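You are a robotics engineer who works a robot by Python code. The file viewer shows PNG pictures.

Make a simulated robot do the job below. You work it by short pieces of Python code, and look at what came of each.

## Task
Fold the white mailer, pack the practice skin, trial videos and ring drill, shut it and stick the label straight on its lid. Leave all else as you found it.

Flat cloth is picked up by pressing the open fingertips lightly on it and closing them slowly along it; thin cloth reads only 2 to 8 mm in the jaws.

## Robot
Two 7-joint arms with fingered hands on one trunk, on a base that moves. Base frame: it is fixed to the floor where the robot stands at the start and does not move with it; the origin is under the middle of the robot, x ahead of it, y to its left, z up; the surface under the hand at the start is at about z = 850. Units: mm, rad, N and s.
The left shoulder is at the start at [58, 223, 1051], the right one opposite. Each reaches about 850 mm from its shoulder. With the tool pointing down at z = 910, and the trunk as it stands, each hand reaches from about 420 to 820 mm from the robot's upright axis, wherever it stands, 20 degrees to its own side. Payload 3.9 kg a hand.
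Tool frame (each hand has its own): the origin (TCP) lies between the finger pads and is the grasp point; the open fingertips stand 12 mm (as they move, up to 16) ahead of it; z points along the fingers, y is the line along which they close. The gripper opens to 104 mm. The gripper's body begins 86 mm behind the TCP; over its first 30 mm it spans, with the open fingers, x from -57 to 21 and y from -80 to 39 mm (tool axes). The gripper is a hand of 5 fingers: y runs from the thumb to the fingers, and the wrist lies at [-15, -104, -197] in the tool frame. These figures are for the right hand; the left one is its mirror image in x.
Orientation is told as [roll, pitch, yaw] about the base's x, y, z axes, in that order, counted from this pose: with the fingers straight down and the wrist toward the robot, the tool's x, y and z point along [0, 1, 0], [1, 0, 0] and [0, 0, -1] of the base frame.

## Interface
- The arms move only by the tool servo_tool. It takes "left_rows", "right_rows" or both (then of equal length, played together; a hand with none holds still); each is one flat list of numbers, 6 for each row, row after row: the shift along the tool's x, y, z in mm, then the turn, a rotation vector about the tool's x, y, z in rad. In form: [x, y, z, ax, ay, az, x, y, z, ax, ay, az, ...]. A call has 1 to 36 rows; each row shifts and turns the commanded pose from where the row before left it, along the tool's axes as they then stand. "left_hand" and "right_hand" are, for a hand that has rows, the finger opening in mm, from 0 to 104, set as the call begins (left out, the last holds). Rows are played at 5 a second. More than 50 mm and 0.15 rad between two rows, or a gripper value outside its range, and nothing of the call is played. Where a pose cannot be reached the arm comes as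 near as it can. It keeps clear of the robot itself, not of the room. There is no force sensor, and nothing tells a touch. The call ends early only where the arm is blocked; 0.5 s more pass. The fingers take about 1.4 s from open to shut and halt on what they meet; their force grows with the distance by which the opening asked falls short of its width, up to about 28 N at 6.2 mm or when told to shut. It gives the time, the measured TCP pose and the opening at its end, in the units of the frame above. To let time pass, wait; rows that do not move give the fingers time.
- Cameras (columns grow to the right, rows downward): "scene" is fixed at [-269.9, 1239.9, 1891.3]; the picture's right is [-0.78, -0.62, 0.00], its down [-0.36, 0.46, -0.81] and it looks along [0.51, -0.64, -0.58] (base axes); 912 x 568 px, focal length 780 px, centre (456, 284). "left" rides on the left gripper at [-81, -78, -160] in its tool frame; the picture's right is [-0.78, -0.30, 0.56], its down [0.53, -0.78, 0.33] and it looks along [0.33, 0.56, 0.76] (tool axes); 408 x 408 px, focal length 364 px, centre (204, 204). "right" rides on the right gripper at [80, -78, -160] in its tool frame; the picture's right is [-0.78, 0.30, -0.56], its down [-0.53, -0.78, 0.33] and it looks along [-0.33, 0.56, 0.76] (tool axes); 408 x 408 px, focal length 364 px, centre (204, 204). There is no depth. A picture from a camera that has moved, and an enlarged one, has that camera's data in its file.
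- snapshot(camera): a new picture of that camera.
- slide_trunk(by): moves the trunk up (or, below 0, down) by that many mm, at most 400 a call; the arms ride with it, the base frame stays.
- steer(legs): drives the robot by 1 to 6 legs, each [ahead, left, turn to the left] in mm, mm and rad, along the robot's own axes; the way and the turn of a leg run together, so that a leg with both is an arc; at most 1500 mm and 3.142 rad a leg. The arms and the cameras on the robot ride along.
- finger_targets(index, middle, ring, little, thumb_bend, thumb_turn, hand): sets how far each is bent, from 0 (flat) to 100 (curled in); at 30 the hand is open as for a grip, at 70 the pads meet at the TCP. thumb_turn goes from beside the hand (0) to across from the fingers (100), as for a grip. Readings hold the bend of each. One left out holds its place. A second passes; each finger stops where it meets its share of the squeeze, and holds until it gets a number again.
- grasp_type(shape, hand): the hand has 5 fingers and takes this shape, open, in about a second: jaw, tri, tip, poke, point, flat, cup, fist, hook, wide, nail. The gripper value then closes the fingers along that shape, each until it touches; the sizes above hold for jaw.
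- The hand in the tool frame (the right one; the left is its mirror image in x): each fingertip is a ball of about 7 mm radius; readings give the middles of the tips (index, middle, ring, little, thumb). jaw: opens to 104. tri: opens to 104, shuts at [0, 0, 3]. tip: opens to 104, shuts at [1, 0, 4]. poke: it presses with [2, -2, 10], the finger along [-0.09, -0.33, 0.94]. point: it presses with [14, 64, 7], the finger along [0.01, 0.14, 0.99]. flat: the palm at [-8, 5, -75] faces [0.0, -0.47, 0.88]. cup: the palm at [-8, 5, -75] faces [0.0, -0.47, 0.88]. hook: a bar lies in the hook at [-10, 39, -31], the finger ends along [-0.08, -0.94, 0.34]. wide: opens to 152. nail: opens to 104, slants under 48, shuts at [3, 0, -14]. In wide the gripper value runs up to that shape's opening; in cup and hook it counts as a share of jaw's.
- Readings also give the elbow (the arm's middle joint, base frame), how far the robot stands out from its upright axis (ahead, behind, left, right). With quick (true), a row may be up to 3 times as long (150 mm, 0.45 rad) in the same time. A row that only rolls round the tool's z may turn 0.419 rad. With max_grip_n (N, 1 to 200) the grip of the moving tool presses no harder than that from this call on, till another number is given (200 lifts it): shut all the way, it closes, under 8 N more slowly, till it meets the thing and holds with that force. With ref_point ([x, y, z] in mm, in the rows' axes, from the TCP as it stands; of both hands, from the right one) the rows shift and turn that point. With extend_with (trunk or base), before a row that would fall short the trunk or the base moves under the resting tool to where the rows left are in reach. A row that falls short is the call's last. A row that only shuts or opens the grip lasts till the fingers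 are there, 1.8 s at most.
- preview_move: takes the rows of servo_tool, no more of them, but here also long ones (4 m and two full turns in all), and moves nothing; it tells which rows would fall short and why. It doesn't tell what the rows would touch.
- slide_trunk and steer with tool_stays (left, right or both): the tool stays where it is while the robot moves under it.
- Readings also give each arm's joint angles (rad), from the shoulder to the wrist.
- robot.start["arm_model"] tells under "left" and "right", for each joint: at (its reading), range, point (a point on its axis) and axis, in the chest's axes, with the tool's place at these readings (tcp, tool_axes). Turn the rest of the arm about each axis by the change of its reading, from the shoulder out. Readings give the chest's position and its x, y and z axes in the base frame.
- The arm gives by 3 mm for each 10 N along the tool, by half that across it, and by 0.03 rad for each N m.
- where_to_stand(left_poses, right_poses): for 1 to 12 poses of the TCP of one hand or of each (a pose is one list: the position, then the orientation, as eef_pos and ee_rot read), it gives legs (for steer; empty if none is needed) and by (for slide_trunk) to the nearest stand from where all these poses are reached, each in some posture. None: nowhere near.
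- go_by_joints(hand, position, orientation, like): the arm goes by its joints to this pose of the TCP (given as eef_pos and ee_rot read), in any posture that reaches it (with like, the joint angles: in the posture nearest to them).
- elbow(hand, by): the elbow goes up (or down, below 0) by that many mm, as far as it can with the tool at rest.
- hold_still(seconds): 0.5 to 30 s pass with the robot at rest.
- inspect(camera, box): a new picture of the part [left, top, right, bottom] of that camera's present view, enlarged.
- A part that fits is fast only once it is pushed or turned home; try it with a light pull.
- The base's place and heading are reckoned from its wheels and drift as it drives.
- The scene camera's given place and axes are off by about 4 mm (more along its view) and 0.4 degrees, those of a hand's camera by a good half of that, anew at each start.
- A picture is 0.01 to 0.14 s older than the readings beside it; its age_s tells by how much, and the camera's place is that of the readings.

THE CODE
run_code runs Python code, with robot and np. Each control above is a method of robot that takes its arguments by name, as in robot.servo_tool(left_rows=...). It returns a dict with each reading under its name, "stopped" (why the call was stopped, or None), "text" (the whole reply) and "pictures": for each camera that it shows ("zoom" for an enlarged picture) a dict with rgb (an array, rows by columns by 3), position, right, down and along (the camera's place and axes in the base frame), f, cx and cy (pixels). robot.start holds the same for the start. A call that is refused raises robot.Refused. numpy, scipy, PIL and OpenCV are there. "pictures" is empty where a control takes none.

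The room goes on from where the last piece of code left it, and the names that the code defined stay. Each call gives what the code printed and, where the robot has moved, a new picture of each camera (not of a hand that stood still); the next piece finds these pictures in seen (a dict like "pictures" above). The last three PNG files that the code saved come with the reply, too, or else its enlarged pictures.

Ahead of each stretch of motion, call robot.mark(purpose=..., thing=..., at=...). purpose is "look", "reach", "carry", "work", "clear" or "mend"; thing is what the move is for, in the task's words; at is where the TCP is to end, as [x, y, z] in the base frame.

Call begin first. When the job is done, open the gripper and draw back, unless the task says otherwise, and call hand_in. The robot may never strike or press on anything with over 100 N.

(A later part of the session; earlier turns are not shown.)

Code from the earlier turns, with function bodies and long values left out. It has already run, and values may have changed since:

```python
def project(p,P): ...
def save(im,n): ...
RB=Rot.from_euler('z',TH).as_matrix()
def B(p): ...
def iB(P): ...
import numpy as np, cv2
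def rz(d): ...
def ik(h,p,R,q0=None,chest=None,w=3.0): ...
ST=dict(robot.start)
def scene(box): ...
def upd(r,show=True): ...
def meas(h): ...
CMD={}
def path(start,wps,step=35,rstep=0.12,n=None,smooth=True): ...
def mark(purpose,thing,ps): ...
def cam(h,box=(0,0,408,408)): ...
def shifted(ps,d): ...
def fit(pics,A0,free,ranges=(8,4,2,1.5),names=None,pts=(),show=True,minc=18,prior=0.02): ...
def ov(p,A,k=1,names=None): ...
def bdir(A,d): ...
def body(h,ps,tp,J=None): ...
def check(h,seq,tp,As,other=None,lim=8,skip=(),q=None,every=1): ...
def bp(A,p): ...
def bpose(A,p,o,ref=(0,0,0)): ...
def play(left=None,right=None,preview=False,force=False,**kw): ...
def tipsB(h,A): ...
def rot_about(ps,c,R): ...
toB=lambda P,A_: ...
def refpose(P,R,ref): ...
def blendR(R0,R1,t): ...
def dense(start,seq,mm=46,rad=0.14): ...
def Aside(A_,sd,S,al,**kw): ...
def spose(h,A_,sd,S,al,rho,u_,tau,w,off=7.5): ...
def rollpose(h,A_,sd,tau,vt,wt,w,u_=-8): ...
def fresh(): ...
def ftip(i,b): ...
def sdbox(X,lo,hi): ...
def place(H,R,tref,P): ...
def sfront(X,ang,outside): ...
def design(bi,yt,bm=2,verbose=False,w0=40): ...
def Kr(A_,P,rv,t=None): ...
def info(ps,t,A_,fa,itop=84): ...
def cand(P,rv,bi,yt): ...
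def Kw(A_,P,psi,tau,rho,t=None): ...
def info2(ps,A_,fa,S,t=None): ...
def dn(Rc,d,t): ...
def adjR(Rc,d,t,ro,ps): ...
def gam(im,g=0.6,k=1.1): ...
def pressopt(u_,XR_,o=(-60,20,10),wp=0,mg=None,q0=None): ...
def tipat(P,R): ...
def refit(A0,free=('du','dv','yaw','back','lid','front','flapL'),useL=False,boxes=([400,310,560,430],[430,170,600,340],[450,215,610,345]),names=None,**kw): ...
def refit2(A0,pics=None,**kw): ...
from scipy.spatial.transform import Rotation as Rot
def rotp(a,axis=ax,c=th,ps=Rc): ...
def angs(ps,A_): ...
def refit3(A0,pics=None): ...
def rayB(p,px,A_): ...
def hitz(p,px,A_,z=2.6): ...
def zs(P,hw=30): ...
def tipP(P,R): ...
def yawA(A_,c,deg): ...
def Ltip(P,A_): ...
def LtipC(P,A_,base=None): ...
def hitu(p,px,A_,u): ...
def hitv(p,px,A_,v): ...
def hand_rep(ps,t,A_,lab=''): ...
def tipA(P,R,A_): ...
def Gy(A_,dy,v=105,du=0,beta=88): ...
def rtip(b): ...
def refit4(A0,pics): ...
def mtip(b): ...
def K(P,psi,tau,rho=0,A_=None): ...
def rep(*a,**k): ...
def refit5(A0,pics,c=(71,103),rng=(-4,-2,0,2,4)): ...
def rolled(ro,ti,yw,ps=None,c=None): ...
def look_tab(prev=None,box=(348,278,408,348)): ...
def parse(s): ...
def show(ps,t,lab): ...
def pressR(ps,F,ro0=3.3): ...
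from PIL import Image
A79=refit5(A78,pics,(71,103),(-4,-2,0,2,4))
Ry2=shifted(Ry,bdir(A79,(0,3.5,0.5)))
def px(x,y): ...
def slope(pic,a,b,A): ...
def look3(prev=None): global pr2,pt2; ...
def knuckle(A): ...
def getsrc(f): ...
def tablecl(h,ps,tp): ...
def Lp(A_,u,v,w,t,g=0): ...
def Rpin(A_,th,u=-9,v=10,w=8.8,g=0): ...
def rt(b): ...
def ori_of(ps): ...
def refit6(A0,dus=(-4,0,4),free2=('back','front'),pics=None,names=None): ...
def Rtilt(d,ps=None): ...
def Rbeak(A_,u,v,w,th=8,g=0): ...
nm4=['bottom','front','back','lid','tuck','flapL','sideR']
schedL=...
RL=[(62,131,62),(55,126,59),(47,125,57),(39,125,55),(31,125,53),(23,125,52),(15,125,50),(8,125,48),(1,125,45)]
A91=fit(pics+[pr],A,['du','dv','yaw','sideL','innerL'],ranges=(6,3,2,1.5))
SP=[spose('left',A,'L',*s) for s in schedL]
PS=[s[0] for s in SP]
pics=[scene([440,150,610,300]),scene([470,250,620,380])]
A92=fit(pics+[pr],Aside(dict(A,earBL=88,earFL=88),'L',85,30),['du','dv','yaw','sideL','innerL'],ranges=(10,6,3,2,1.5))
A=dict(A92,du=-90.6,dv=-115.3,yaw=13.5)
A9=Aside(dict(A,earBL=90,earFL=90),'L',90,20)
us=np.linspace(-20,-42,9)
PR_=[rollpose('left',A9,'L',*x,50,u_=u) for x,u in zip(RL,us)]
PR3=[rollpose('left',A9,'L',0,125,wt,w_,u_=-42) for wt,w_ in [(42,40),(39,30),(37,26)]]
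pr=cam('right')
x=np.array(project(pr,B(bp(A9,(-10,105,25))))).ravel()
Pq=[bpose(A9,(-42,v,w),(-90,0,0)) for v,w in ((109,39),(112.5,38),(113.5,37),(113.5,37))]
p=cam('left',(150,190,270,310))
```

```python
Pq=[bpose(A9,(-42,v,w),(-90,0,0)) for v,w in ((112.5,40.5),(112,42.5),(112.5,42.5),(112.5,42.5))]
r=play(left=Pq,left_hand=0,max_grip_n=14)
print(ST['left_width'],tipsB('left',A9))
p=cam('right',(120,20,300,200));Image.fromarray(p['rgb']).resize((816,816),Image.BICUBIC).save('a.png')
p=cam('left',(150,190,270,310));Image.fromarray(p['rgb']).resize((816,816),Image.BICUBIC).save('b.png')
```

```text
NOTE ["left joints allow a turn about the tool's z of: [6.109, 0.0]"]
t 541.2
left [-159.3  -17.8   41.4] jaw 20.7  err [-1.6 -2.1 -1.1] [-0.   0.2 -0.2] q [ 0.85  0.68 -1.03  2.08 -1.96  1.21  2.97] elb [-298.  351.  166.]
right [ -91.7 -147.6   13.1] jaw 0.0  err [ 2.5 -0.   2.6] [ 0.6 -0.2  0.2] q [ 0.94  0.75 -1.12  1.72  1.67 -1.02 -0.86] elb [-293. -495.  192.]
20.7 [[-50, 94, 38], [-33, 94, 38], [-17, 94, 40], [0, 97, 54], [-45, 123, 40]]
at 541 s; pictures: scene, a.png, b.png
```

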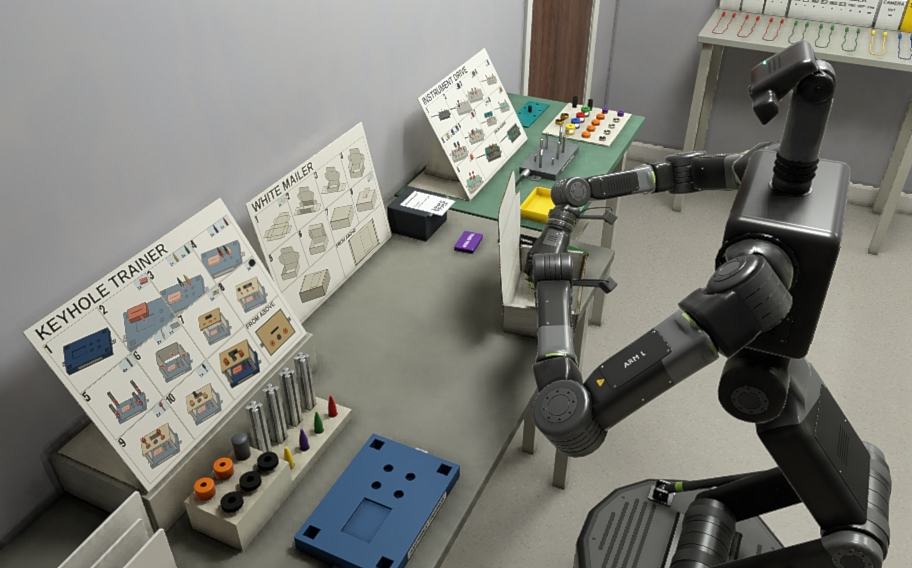

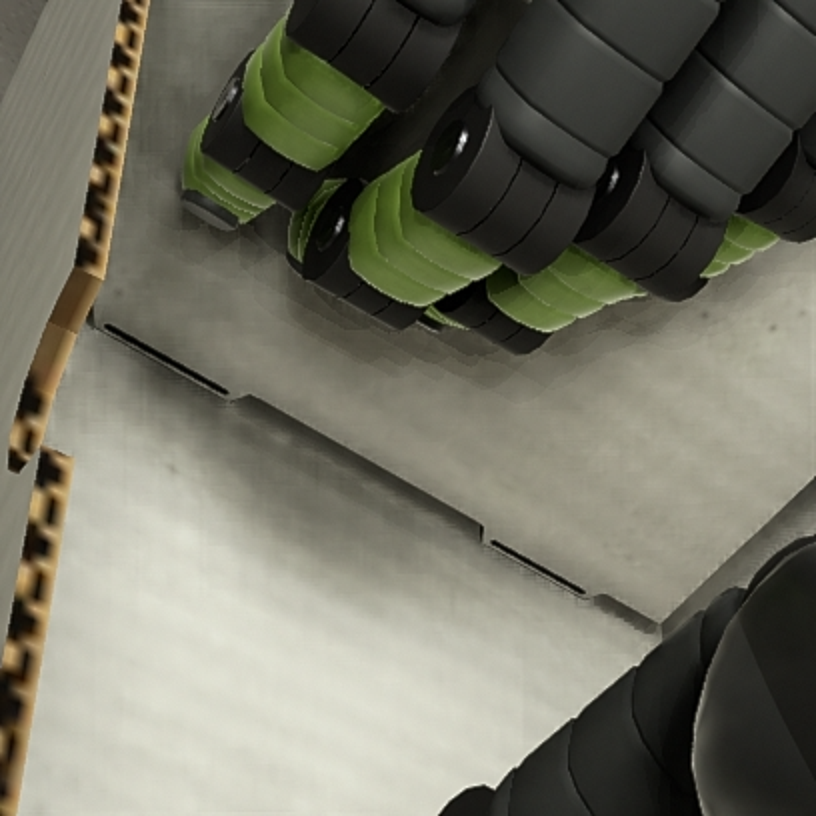

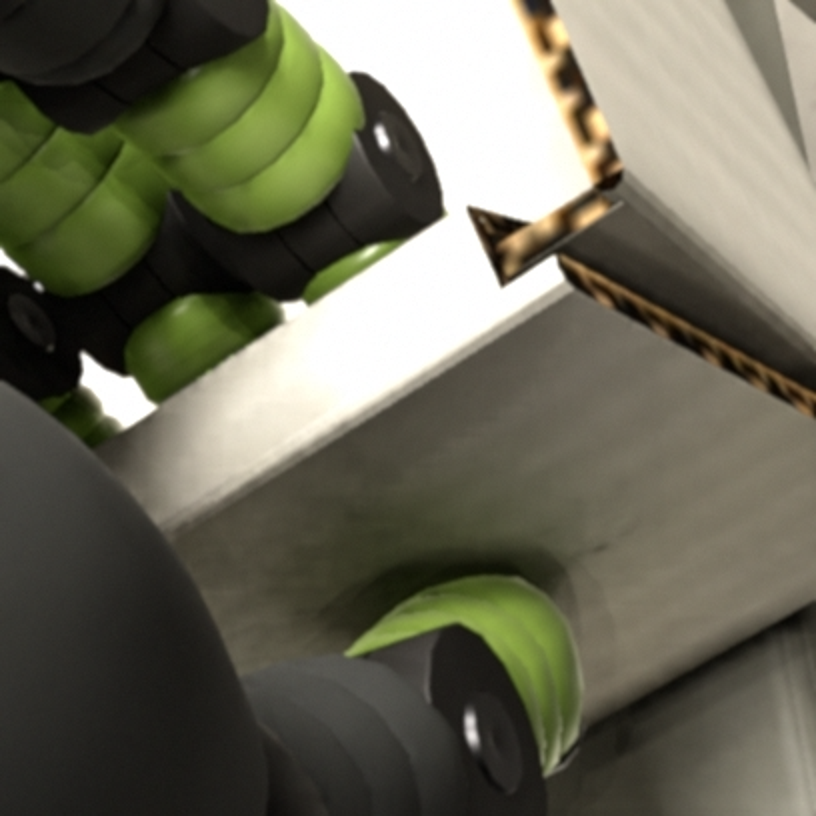

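```python
Pq=[bpose(A9,(-42,v,w),(-90,t,0)) for v,w,t in ((112.5,42.5,3),(113,42.5,6),(114,42.5,7),(114,42.5,7))]
r=play(left=Pq,left_hand=0,max_grip_n=200)
print(ST['left_width'],tipsB('left',A9))
p=cam('right',(120,20,300,200));Image.fromarray(p['rgb']).resize((816,816),Image.BICUBIC).save('a.png')
p=cam('left',(150,190,270,310));Image.fromarray(p['rgb']).resize((816,816),Image.BICUBIC).save('b.png')
```

```text
NOTE ["left joints allow a turn about the tool's z of: [6.283, -0.698]"]
t 542.4
left [-158.9  -14.1   41.4] jaw 11.4  err [-0.9  0.1 -1.1] [ 0.3  0.  -0.3] q [ 0.77  0.74 -0.98  2.1  -1.92  1.08  2.89] elb [-319.  371.  160.]
right [ -92.6 -148.6   14.5] jaw 0.0  err [ 1.6 -1.   4. ] [ 0.5 -0.2  0.1] q [ 0.94  0.75 -1.11  1.72  1.67 -1.03 -0.86] elb [-293. -495.  192.]
11.4 [[-50, 102, 40], [-31, 102, 40], [-16, 101, 44], [0, 103, 55], [-43, 120, 41]]
at 542 s; pictures: scene, left, a.png, b.png
```

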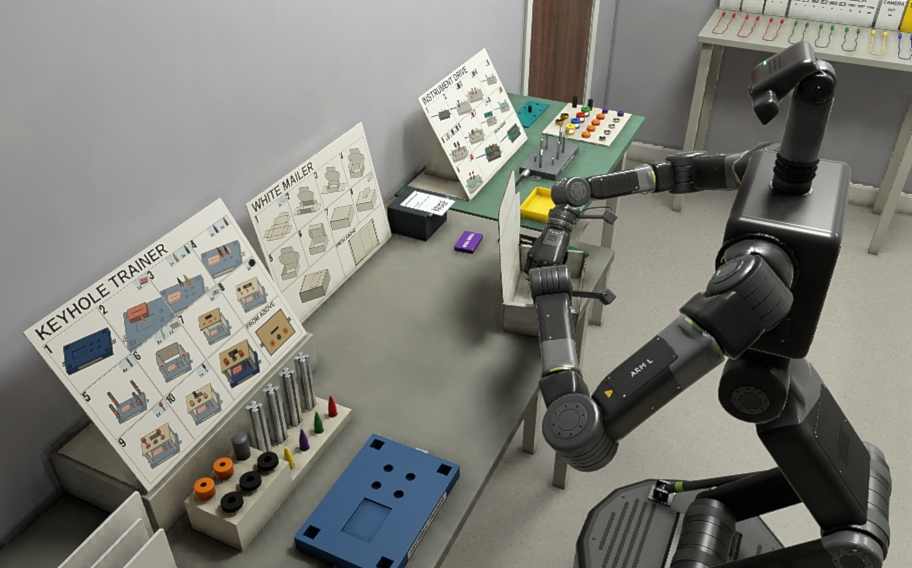

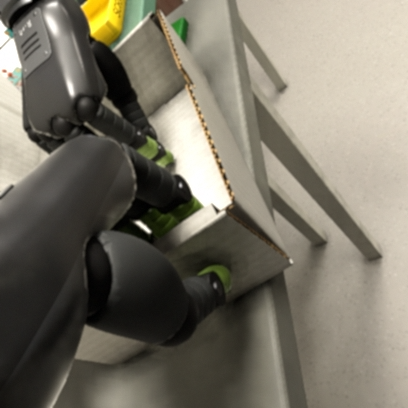

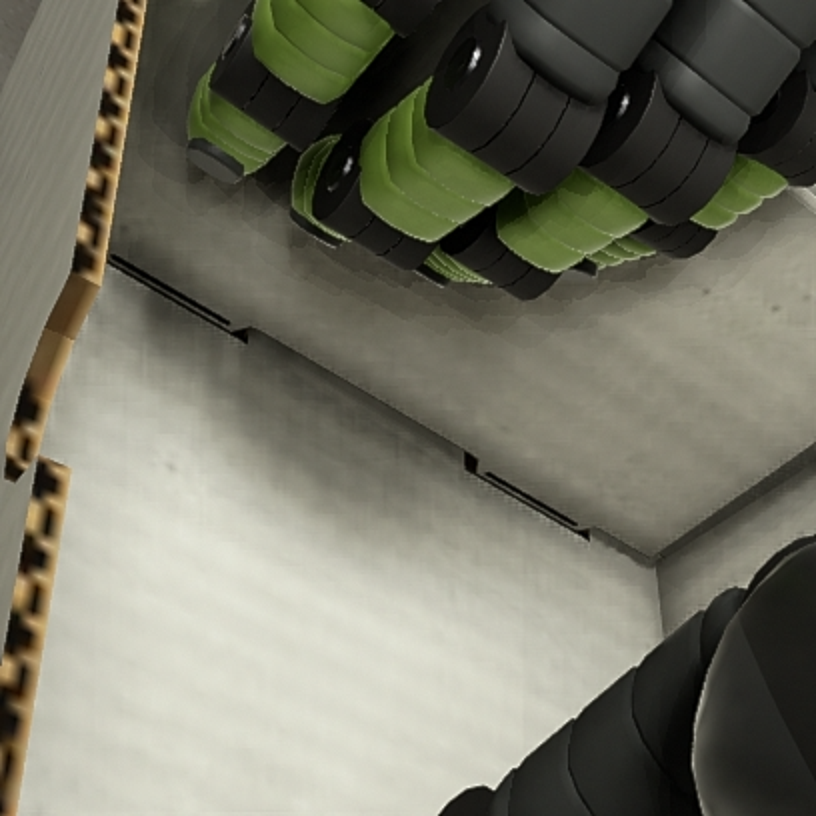

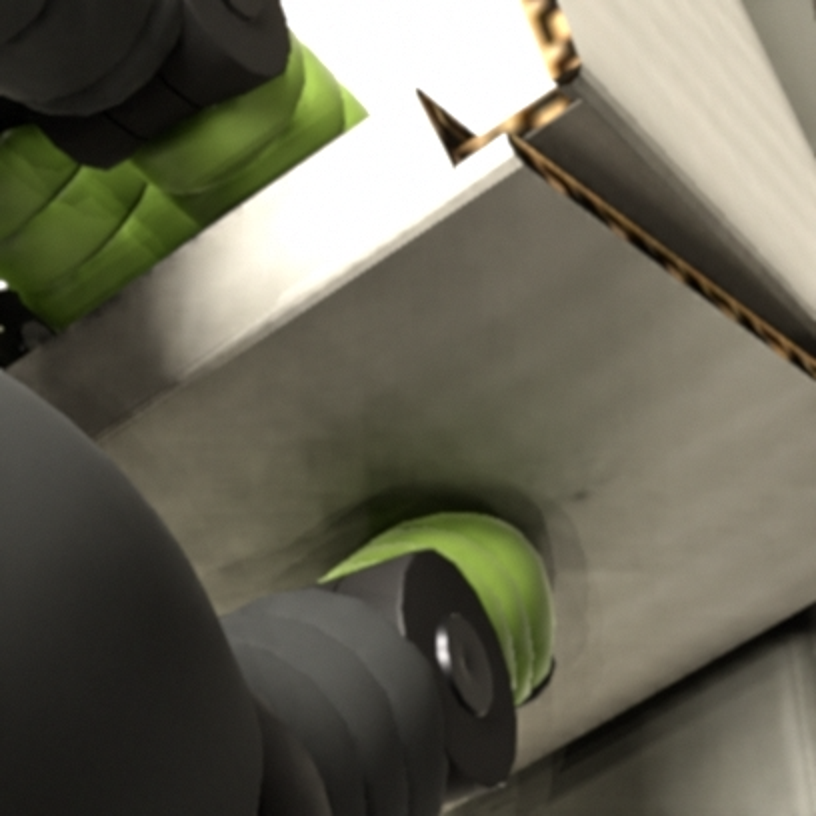

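```python
def lookL():
    p=cam('right',(135,60,265,190));Image.fromarray(p['rgb']).resize((816,816),Image.BICUBIC).save('a.png')
    p=cam('left',(160,170,270,280));Image.fromarray(p['rgb']).resize((816,816),Image.BICUBIC).save('b.png')
mark('work','white mailer: press the left tabs into their slots',CMD['left'])
Pq=[bpose(A9,(-42,v,w),(-90,t,0)) for v,w,t in ((114,38,3),(114,34,-1),(114,31.5,-3),(114,31.5,-3))]
r=play(left=Pq)
print(ST['left_width'],tipsB('left',A9))
lookL()
```

```text
NOTE ["left joints allow a turn about the tool's z of: [6.109, 0.0]"]
t 543.3
left [-158.5  -16.    39.5] jaw 11.1  err [-0.5 -1.8  8. ] [-0.6 -0.8  0. ] q [ 0.86  0.66 -1.04  2.08 -1.99  1.25  2.99] elb [-294.  345.  165.]
right [ -92.8 -148.3   13.6] jaw 0.0  err [ 1.4 -0.7  3.1] [ 0.4 -0.5  0.2] q [ 0.94  0.75 -1.12  1.72  1.67 -1.02 -0.86] elb [-296. -499.  194.]
11.1 [[-49, 101, 35], [-31, 101, 36], [-16, 101, 41], [-1, 100, 53], [-44, 119, 38]]
at 543 s; pictures: scene, left, a.png, b.png
```

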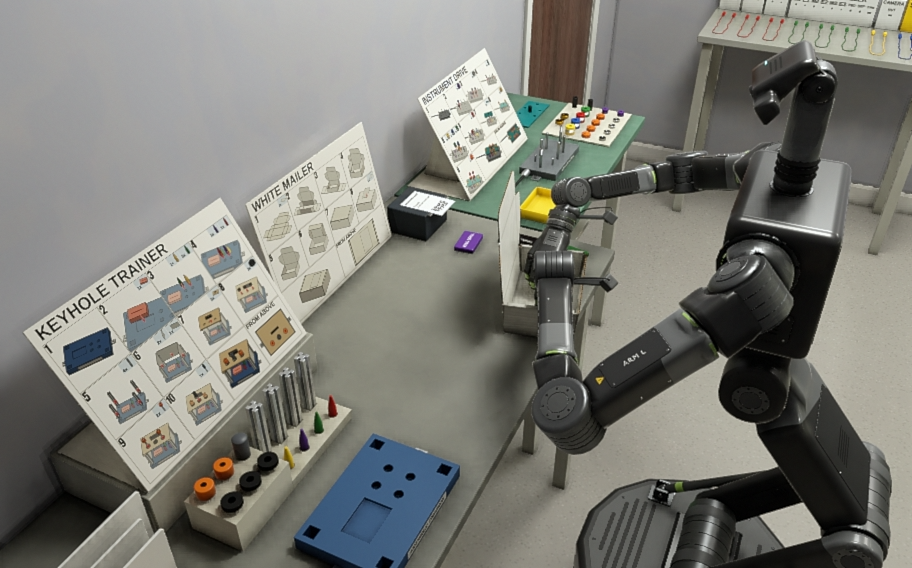

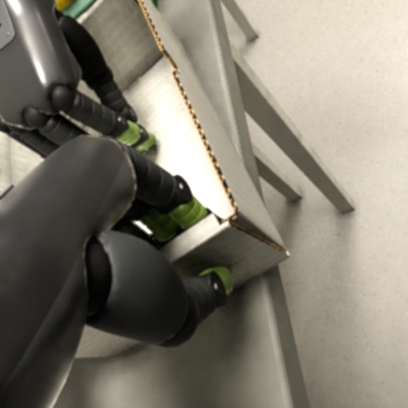

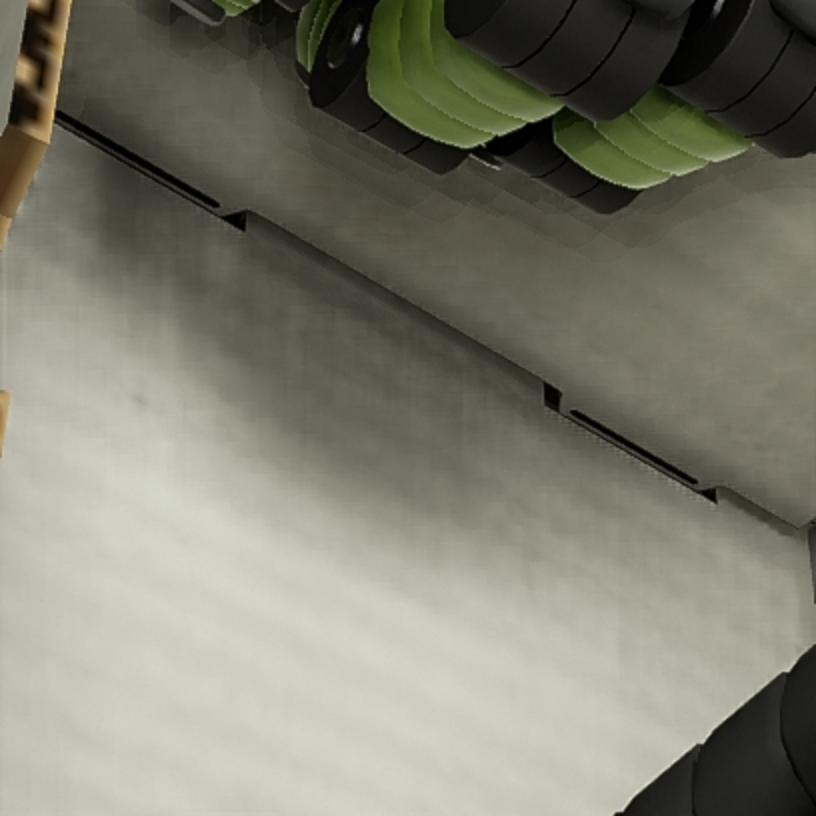

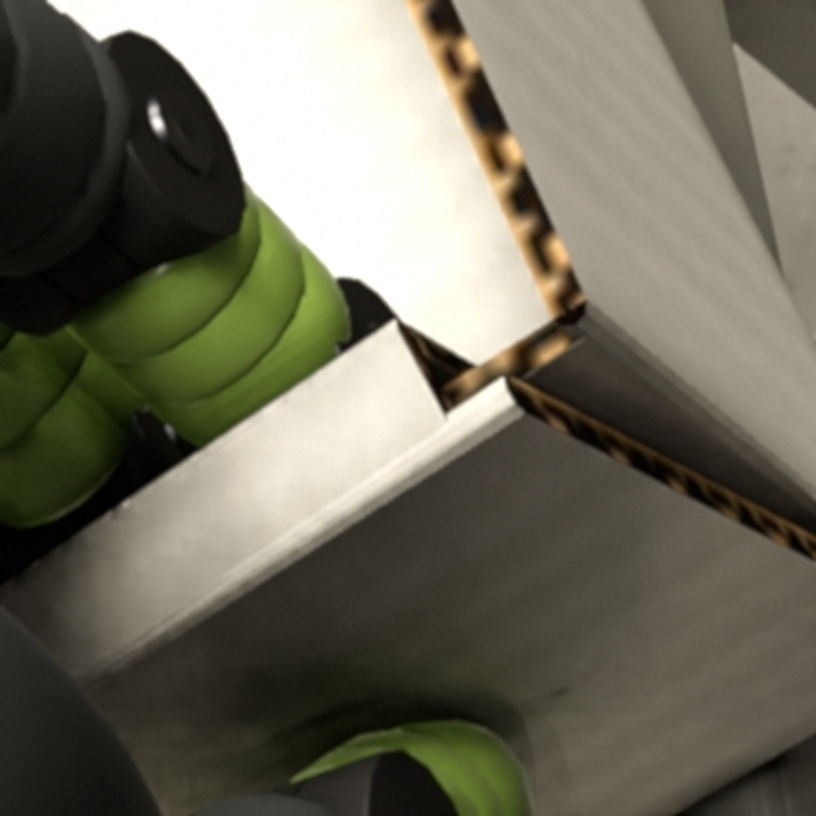

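```python
pics=[scene([440,150,610,300]),scene([470,250,620,380])]
pr=cam('right');pl=cam('left')
A93=fit(pics+[pr,pl],Aside(dict(A9),'L',90,180,ridgeL=68,innerL=112) if False else dict(A9,sideL=90,ridgeL=68,innerL=112),['du','dv','yaw','back','front'],names=nm4+['sideL'],ranges=(6,3,2,1.5))
print(tipsB('left',A93),tipsB('right',A93))
Mv=np.diag([1,-1,1.]);Mx=np.diag([-1,1,1.])
Rrel=(RB@rz(A79['yaw'])).T@Ry2[1]
RLrel=Mv@Rrel@Mx
pcT=np.array([5.5,1.5,2.4])   # pinch centre in the left tool frame
KN=np.array([44,11,-79.])
def Lpress(A_,u,v,w,ro=0,ti=0):
    R=RB@rz(A_['yaw'])@Rot.from_rotvec([0,np.radians(ro),0]).as_matrix()@Rot.from_rotvec([np.radians(ti),0,0]).as_matrix()@RLrel
    return refpose(bp(A_,(u,v,w)),R,pcT)
tL=np.array([[-9.2,71.7,-2.9],[11.2,11.1,3.5],[26.9,43.3,0.6],[43.5,57,-19.2],[0,-7.8,1.6]])
XR=body('right',meas('right'),np.array(ST['right_fingertips']),ik('right',*CMD['right'],q0=np.array(ST['right_joint angles']))[2])
Lq=Lpress(A93,-38,113,32)
print('knuckle',np.round(toB(iB(Lq[0]+Lq[1]@KN),A93),1),np.round([toB(iB(Lq[0]+Lq[1]@t),A93) for t in tL]))
Lq2=Lpress(A93,-38,113,32,ro=4);print('knuckle',np.round(toB(iB(Lq2[0]+Lq2[1]@KN),A93),1))
L0=bpose(A9,(-42,113,38.5),(-90,1,0))
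c0=toB(iB(L0[0]+L0[1]@pcT),A93);print(c0)
seq=[refpose(bp(A93,c0+(np.array([-38,c0[1],32])-c0)*s),blendR(L0[1],Lq[1],s),pcT) for s in np.linspace(0,1,9)[1:]]
check('left',seq+[Lq2],tL,A93,lim=4,q=np.array(ST['left_joint angles']),other=XR,skip=('earBL','earFL'),every=2)
play(left=dense(CMD['left'],[L0]+seq+[Lq2,Lpress(A93,-38,113,18,ro=12)]),preview=True)
save(ov(pl,A93),'a.png')
```

```text
{'du': -92.0, 'dv': -112.5, 'yaw': 13.8, 'back': 84.8, 'front': 85.1} n 309 inl 272 med 0.27
[[-48, 98, 35], [-30, 98, 36], [-15, 98, 41], [1, 97, 53], [-43, 116, 38]] [[-15, -30, 10], [0, -35, 12], [17, -39, 15], [32, -41, 27], [-9, -34, 13]]
knuckle [ 34.7 111.3  86. ] [[-65.  64.  77.]
 [-37. 102.  34.]
 [-31.  69.  47.]
 [-11.  56.  63.]
 [-39. 124.  30.]]
knuckle [ 38.3 111.3  80.8]
[-35.17264129 108.56696874  36.12654414]
0  [ 0.6  0.6 -0.7  2.  -1.9  1.4  2.7] elb [-334.  319.  108.] thumb-sideL:-7 mid-innerL:4 thumb-innerL:-1
2  [ 0.7  0.7 -0.9  1.9 -1.6  1.2  2.6] elb [-319.  352.  148.] thumb-sideL:-6 thumb-innerL:-1
4  [ 1.   0.8 -1.3  1.7 -1.   1.   2.2] elb [-288.  373.  214.] thumb-sideL:-6 thumb-innerL:-0
6  [ 1.1  0.7 -1.4  1.5 -0.7  1.1  1.9] elb [-275.  360.  215.] wrist-flapL:2 thumb-sideL:-6 palm-ridgeL:3 thumb-innerL:-0 palm-innerL:3
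8  [ 1.1  0.7 -1.5  1.4 -0.6  1.2  1.8] elb [-266.  346.  210.] lit-sideL:-1 thumb-sideL:-1 palm-sideL:-6 mid-ridgeL:3 ring-ridgeL:3 lit-ridgeL:-4 palm-ridgeL:-6 mid-innerL:0 ring-innerL:3 lit-innerL:-4 palm-innerL:-5
PREVIEW: every row is in reach
at 543 s; pictures: scene, a.png
```

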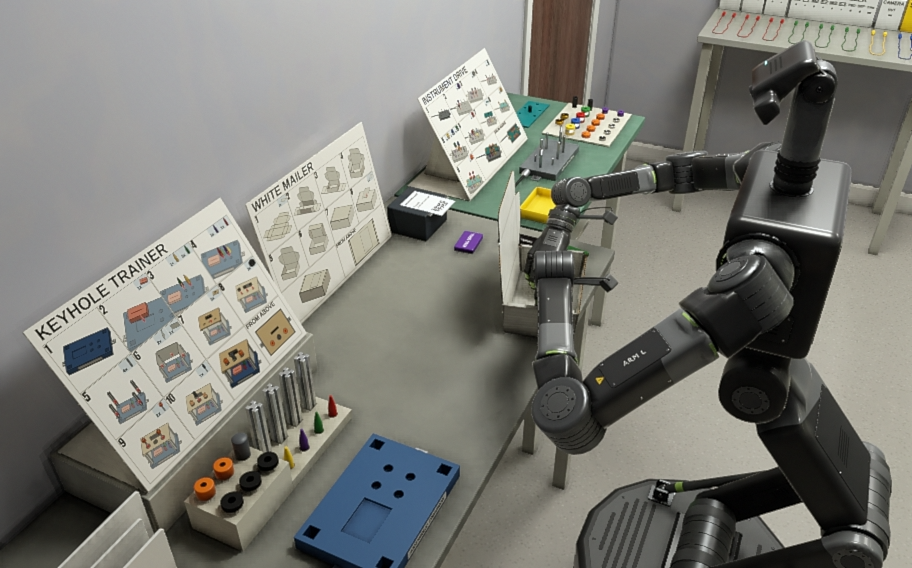

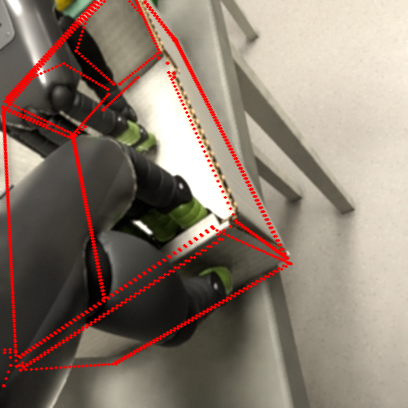

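```python
A94=dict(A93);d=bdir(A93,(0,-5.5,0));A94['du']+=d[0];A94['dv']+=d[1]
L0=bpose(A94,(-42,113.5,38),(-90,0,0))
r=play(left=[L0],max_grip_n=17)
upd(robot.finger_targets(index=20,middle=72,ring=42,little=28,hand='left'),False)
print(ST['left_bend'],ST['left_fingertips'],tipsB('left',A94))
t_=np.array(ST['left_fingertips']);pcT=(t_[1]+t_[4])/2;print(pcT)
m=meas('left');c0=toB(iB(m[0]+m[1]@pcT),A94);print(c0)
lookL()
```

```text
NOTE ["left joints allow a turn about the tool's z of: [6.283, 0.0]"]
t 543.9
left [-161.   -15.8   39. ] jaw 11.4  err [-2.4  1.8  1. ] [ 0.1 -0.2 -0.3] q [ 0.84  0.68 -1.02  2.09 -1.97  1.21  2.98] elb [-299.  352.  162.]
right [ -92.7 -148.4   13.5] jaw 0.0  err [ 1.5 -0.7  3. ] [ 0.4 -0.3  0.2] q [ 0.94  0.75 -1.11  1.72  1.67 -1.03 -0.86] elb [-296. -499.  194.]
[42.0, 65.0, 49.0, 47.0, 65.0, 100.0] [[-5.3, 41.8, 5.7], [12.3, 13.3, 4.8], [26.4, 37.0, -0.1], [42.2, 39.6, -12.5], [0.3, -7.2, 0.8]] [[-49, 73, 34], [-31, 102, 35], [-17, 78, 40], [-1, 75, 53], [-43, 122, 39]]
[6.3  3.05 2.8 ]
[-37.10161551 112.04795199  37.32217372]
at 545 s; pictures: scene, left, a.png, b.png
```

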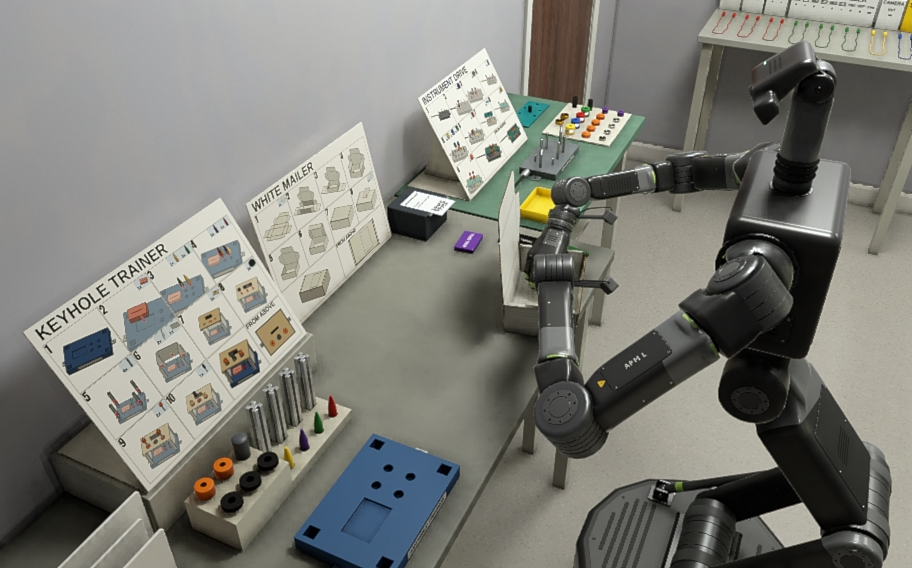

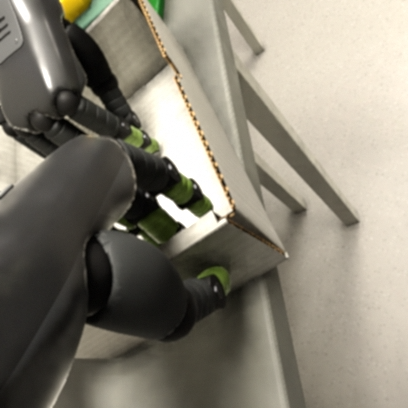

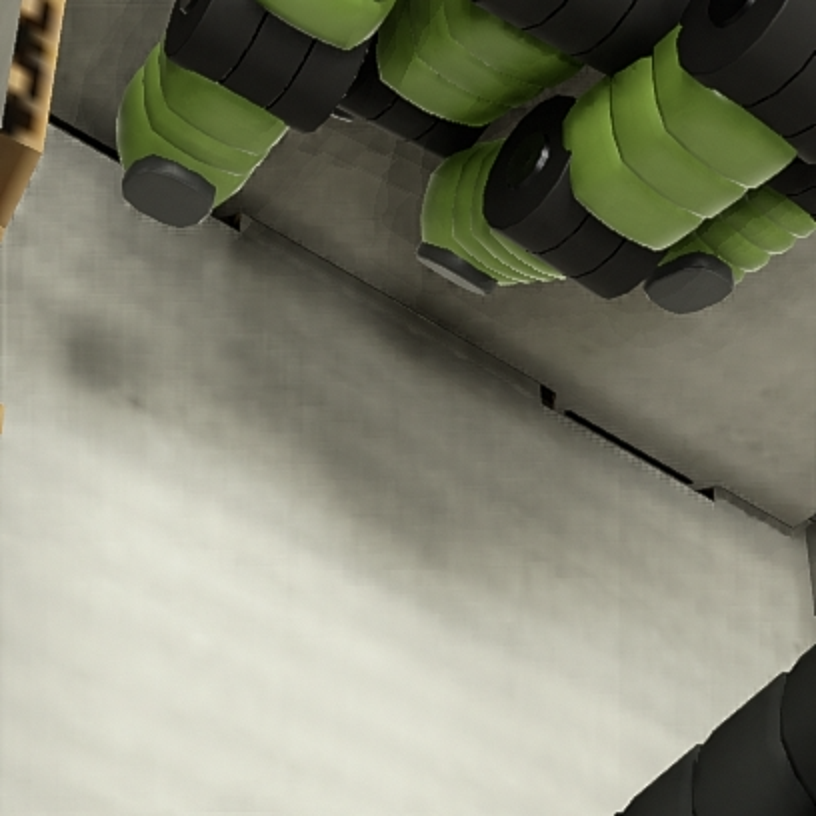

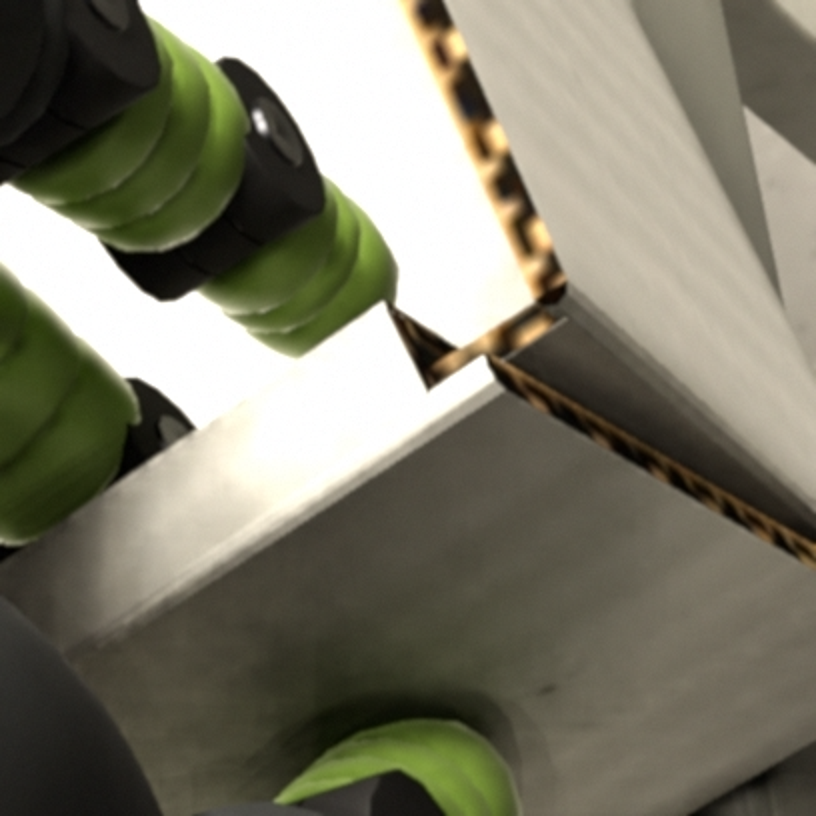

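```python
Lq=Lpress(A94,-38,112,33.5,ti=2)
print('knuckle',np.round(toB(iB(Lq[0]+Lq[1]@KN),A94),1))
seq=[refpose(bp(A94,c0+(np.array([-38,112,33.5])-c0)*s),blendR(L0[1],Lq[1],s),pcT) for s in np.linspace(0,1,9)[1:]]
r=play(left=dense(CMD['left'],seq))
def knuckleL(A):
    ps=meas('left'); return np.round(toB(iB(ps[0]+ps[1]@KN),A),1)
print(ST['left_bend'],ST['left_fingertips'],tipsB('left',A94),knuckleL(A94))
def lookL():
    global plz
    p=cam('right',(135,60,265,190));Image.fromarray(p['rgb']).resize((816,816),Image.BICUBIC).save('a.png')
    plz=cam('left',(200,140,290,230));Image.fromarray(plz['rgb']).resize((816,816),Image.BICUBIC).save('b.png')
lookL()
save(scene([470,230,630,380])['rgb'],'c.png')
```

```text
knuckle [ 34.7 110.2  87.3]
NOTE ["left joints allow a turn about the tool's z of: [5.236, -0.698]"]
t 547.0
left [-158.5  -12.6   37.4] fingers 31.8  err [-0.1  0.   0.7] [-0.6 -0.3  0.1] q [ 0.74  0.56 -0.85  1.47 -1.08  1.43  2.11] elb [-304.  318.  132.]
right [ -92.7 -148.9   13.5] jaw 0.0  err [ 1.5 -1.2  3. ] [ 0.4 -0.2  0.3] q [ 0.94  0.75 -1.12  1.72  1.67 -1.03 -0.86] elb [-296. -496.  193.]
[40.0, 65.0, 47.0, 45.0, 74.0, 100.0] [[-5.4, 46.2, 4.2], [12.3, 13.3, 4.8], [26.5, 38.4, 0.0], [42.4, 43.2, -13.5], [-2.8, -1.3, -0.6]] [[-60, 81, 59], [-37, 100, 35], [-30, 74, 46], [-11, 66, 53], [-42, 121, 38]] [ 34.5 110.9  88.2]
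at 547 s; pictures: scene, left, a.png, b.png, c.png
```

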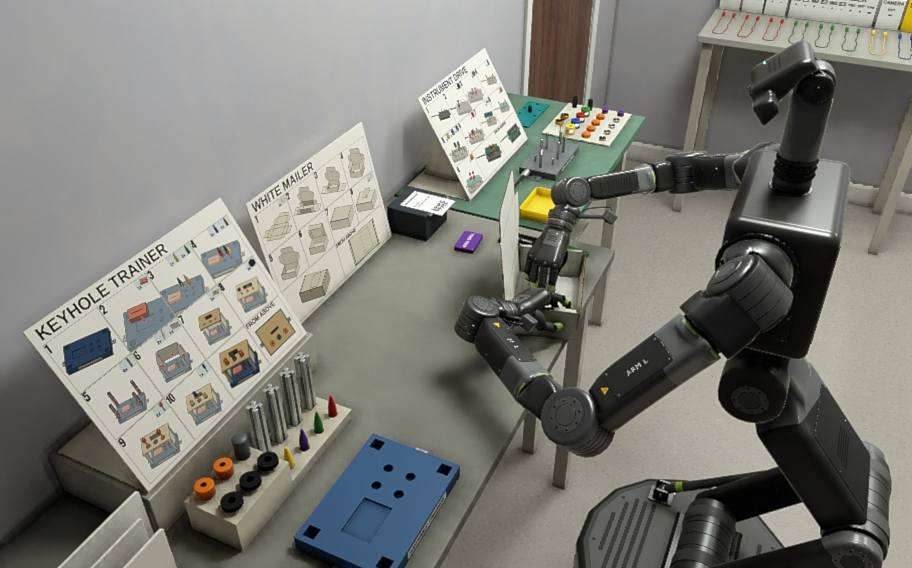

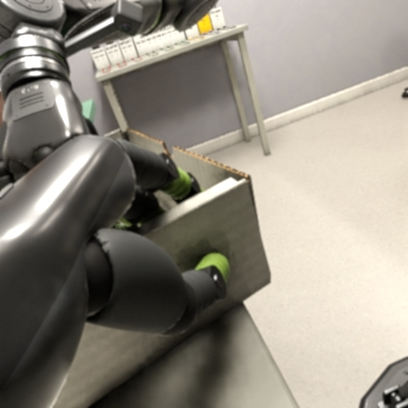

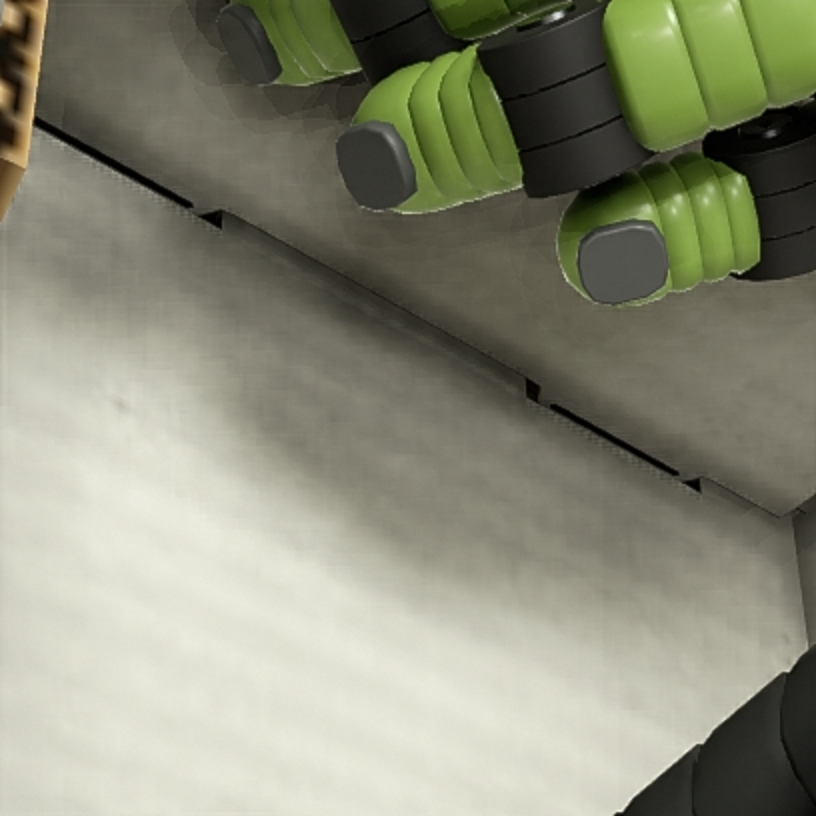

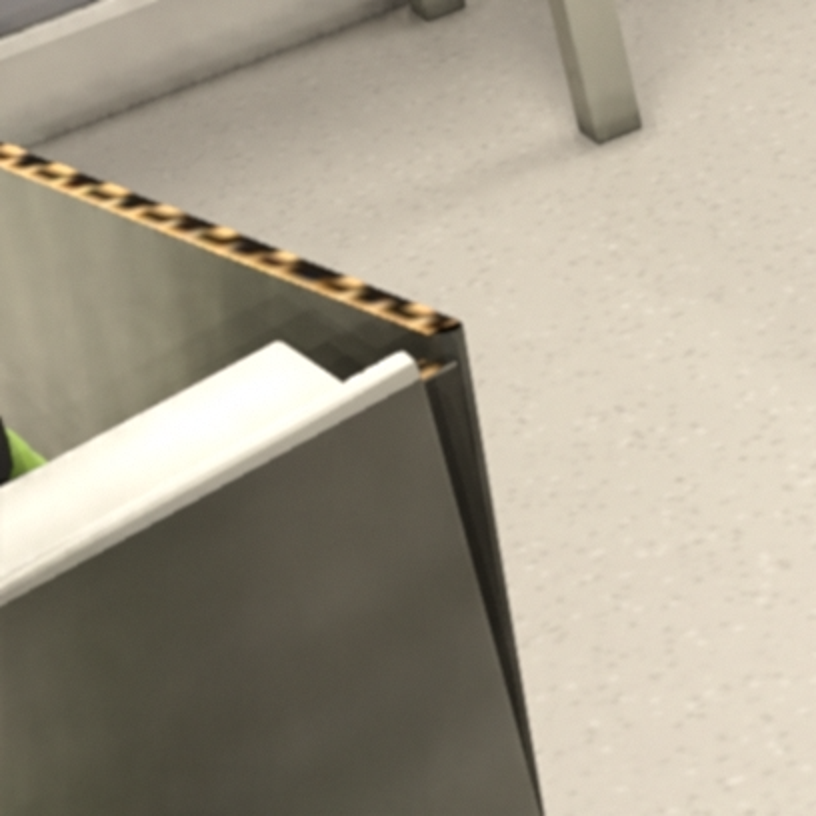

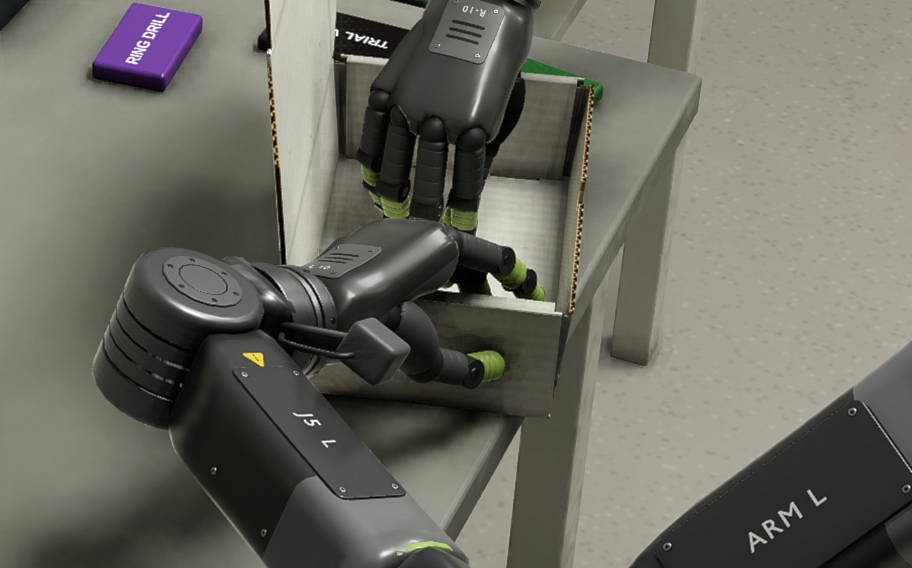

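```python
upd(robot.finger_targets(index=26,ring=41,little=28,hand='left'),False)
Ly=Lpress(A94,-38,111.5,33,ti=3.5)
vaxL=bdir(A94,(0,1,0))
def pressL(ps,F,ro0=5.3):
    return shifted(rot_about(ps,iB(ps[0]),Rot.from_rotvec(vaxL*np.radians(ro0+0.134*F)).as_matrix()),(0,0,-0.22*F))
for F in (0,): 
    s=pressL(Ly,F);print(np.round(toB(iB(s[0]+s[1]@KN),A94),1))
r=play(left=[pressL(Ly,0,2.5),pressL(Ly,0),pressL(Ly,18),pressL(Ly,36),pressL(Ly,36)])
print(ST['left_bend'],tipsB('left',A94),knuckleL(A94))
lookL()
```

```text
[ 39.  108.3  79.5]
NOTE ["left joints allow a turn about the tool's z of: [1.047, -0.698]"]
t 549.1
left [-157.4  -13.6   37.3] fingers 49.2  err [ 0.9 -0.4  8.9] [-0.  -3.2 -0.3] q [ 0.75  0.51 -0.86  1.36 -1.01  1.49  2.13] elb [-295.  305.  129.]
right [ -93.7 -148.2   13.1] jaw 0.0  err [ 0.5 -0.6  2.6] [ 0.3 -0.4  0. ] q [ 0.94  0.75 -1.12  1.71  1.67 -1.02 -0.86] elb [-296. -494.  193.]
[27.0, 65.0, 42.0, 34.0, 73.0, 100.0] [[-59, 67, 72], [-37, 100, 34], [-29, 67, 47], [-8, 56, 56], [-41, 120, 38]] [ 41.  107.7  78.3]
at 549 s; pictures: scene, left, a.png, b.png
```

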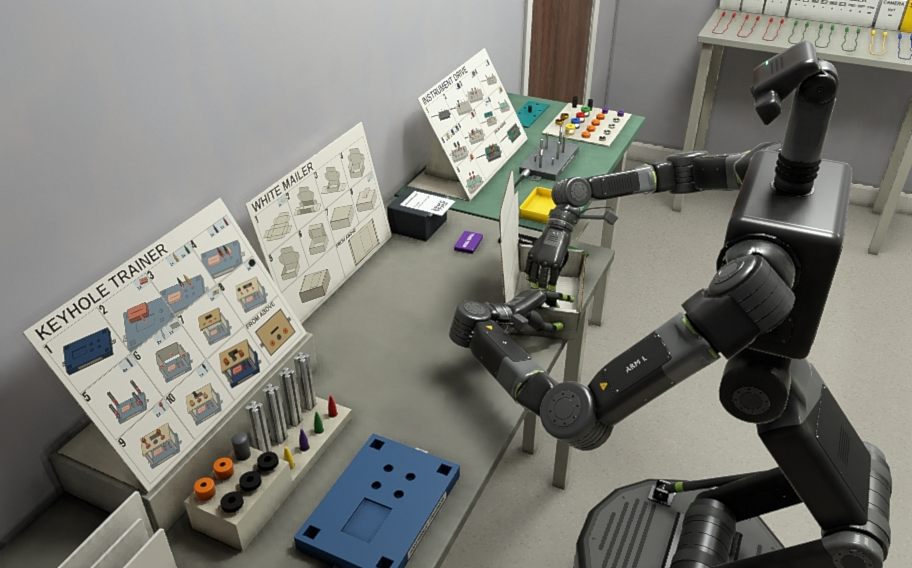

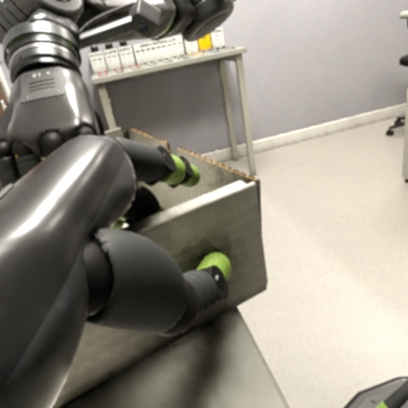

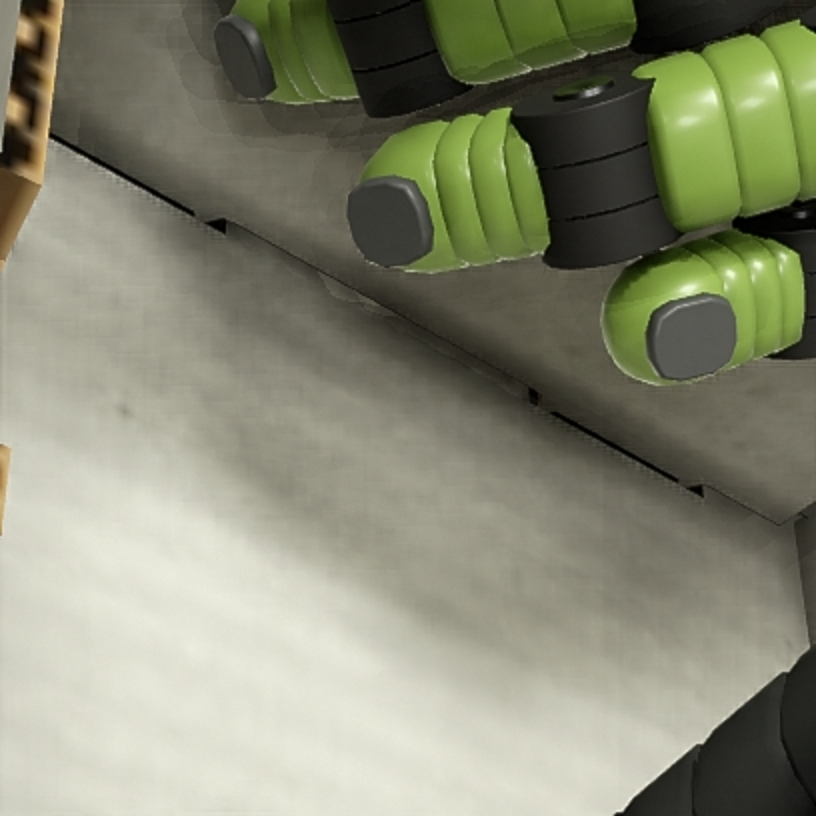

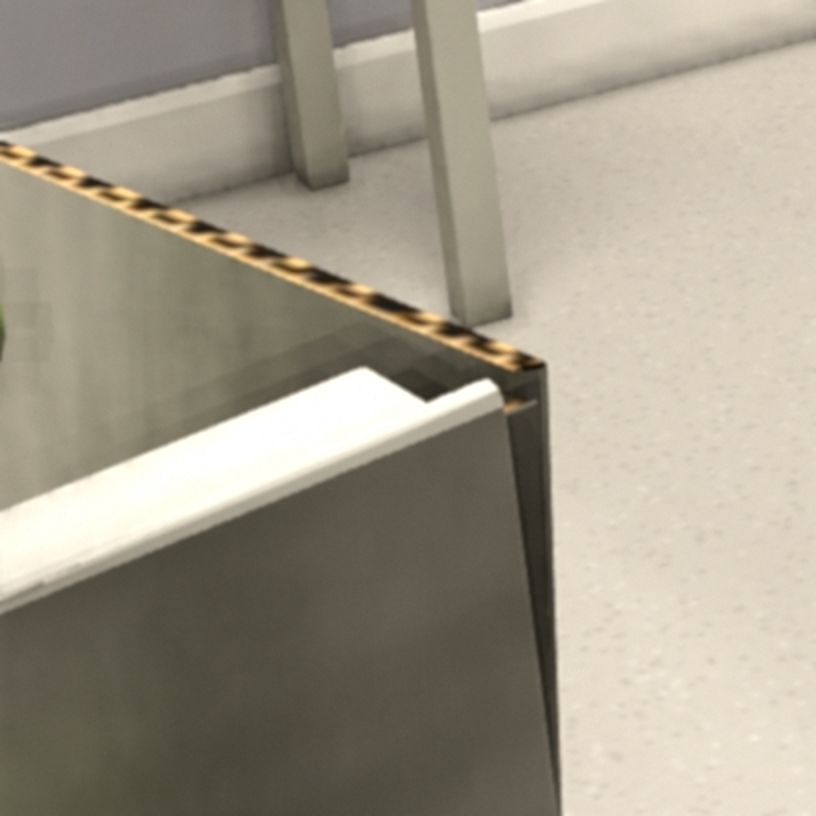

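```python
def slopeL(pic,a,b,A):
    a=hitu(pic,px(*a),A,-68.5); b=hitu(pic,px(*b),A,-68.5); return np.degrees(np.arctan2(b[2]-a[2],a[1]-b[1]))
print(slopeL(plz,(428,403),(365,367),A94))
r=play(left=[pressL(Ly,48),pressL(Ly,57),pressL(Ly,57)])
upd(robot.finger_targets(middle=58,hand='left'))
print(ST['left_bend'],tipsB('left',A94),knuckleL(A94))
lookL()
```

```text
4.070188149210689
NOTE ["left joints allow a turn about the tool's z of: [0.873, -0.698]"]
t 549.8
left [-158.2  -13.7   37.7] fingers 49.3  err [ 0.1 -0.5 13.9] [-0.1 -5.6 -0.2] q [ 0.75  0.5  -0.86  1.34 -1.    1.5   2.12] elb [-293.  304.  129.]
right [ -95.1 -148.9   13.1] jaw 0.0  err [-0.9 -1.2  2.6] [ 0.2 -0.4  0.2] q [ 0.94  0.75 -1.12  1.71  1.67 -1.02 -0.86] elb [-296. -494.  193.]
t 550.7
left [-157.5  -13.1   36.9] fingers 48.1  err [ 0.8  0.1 13.1] [ 0.1 -5.9 -0.4] q [ 0.75  0.5  -0.86  1.34 -1.01  1.5   2.12] elb [-294.  304.  128.]
right [ -94.6 -149.    13.1] jaw 0.0  err [-0.4 -1.3  2.6] [ 0.2 -0.4  0.2] q [ 0.94  0.75 -1.12  1.71  1.67 -1.02 -0.86] elb [-296. -494.  193.]
[27.0, 58.0, 42.0, 32.0, 73.0, 100.0] [[-59, 68, 72], [-38, 91, 39], [-29, 67, 47], [-9, 55, 57], [-43, 120, 40]] [ 41.1 108.5  77.7]
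at 551 s; pictures: scene, a.png, b.png
```

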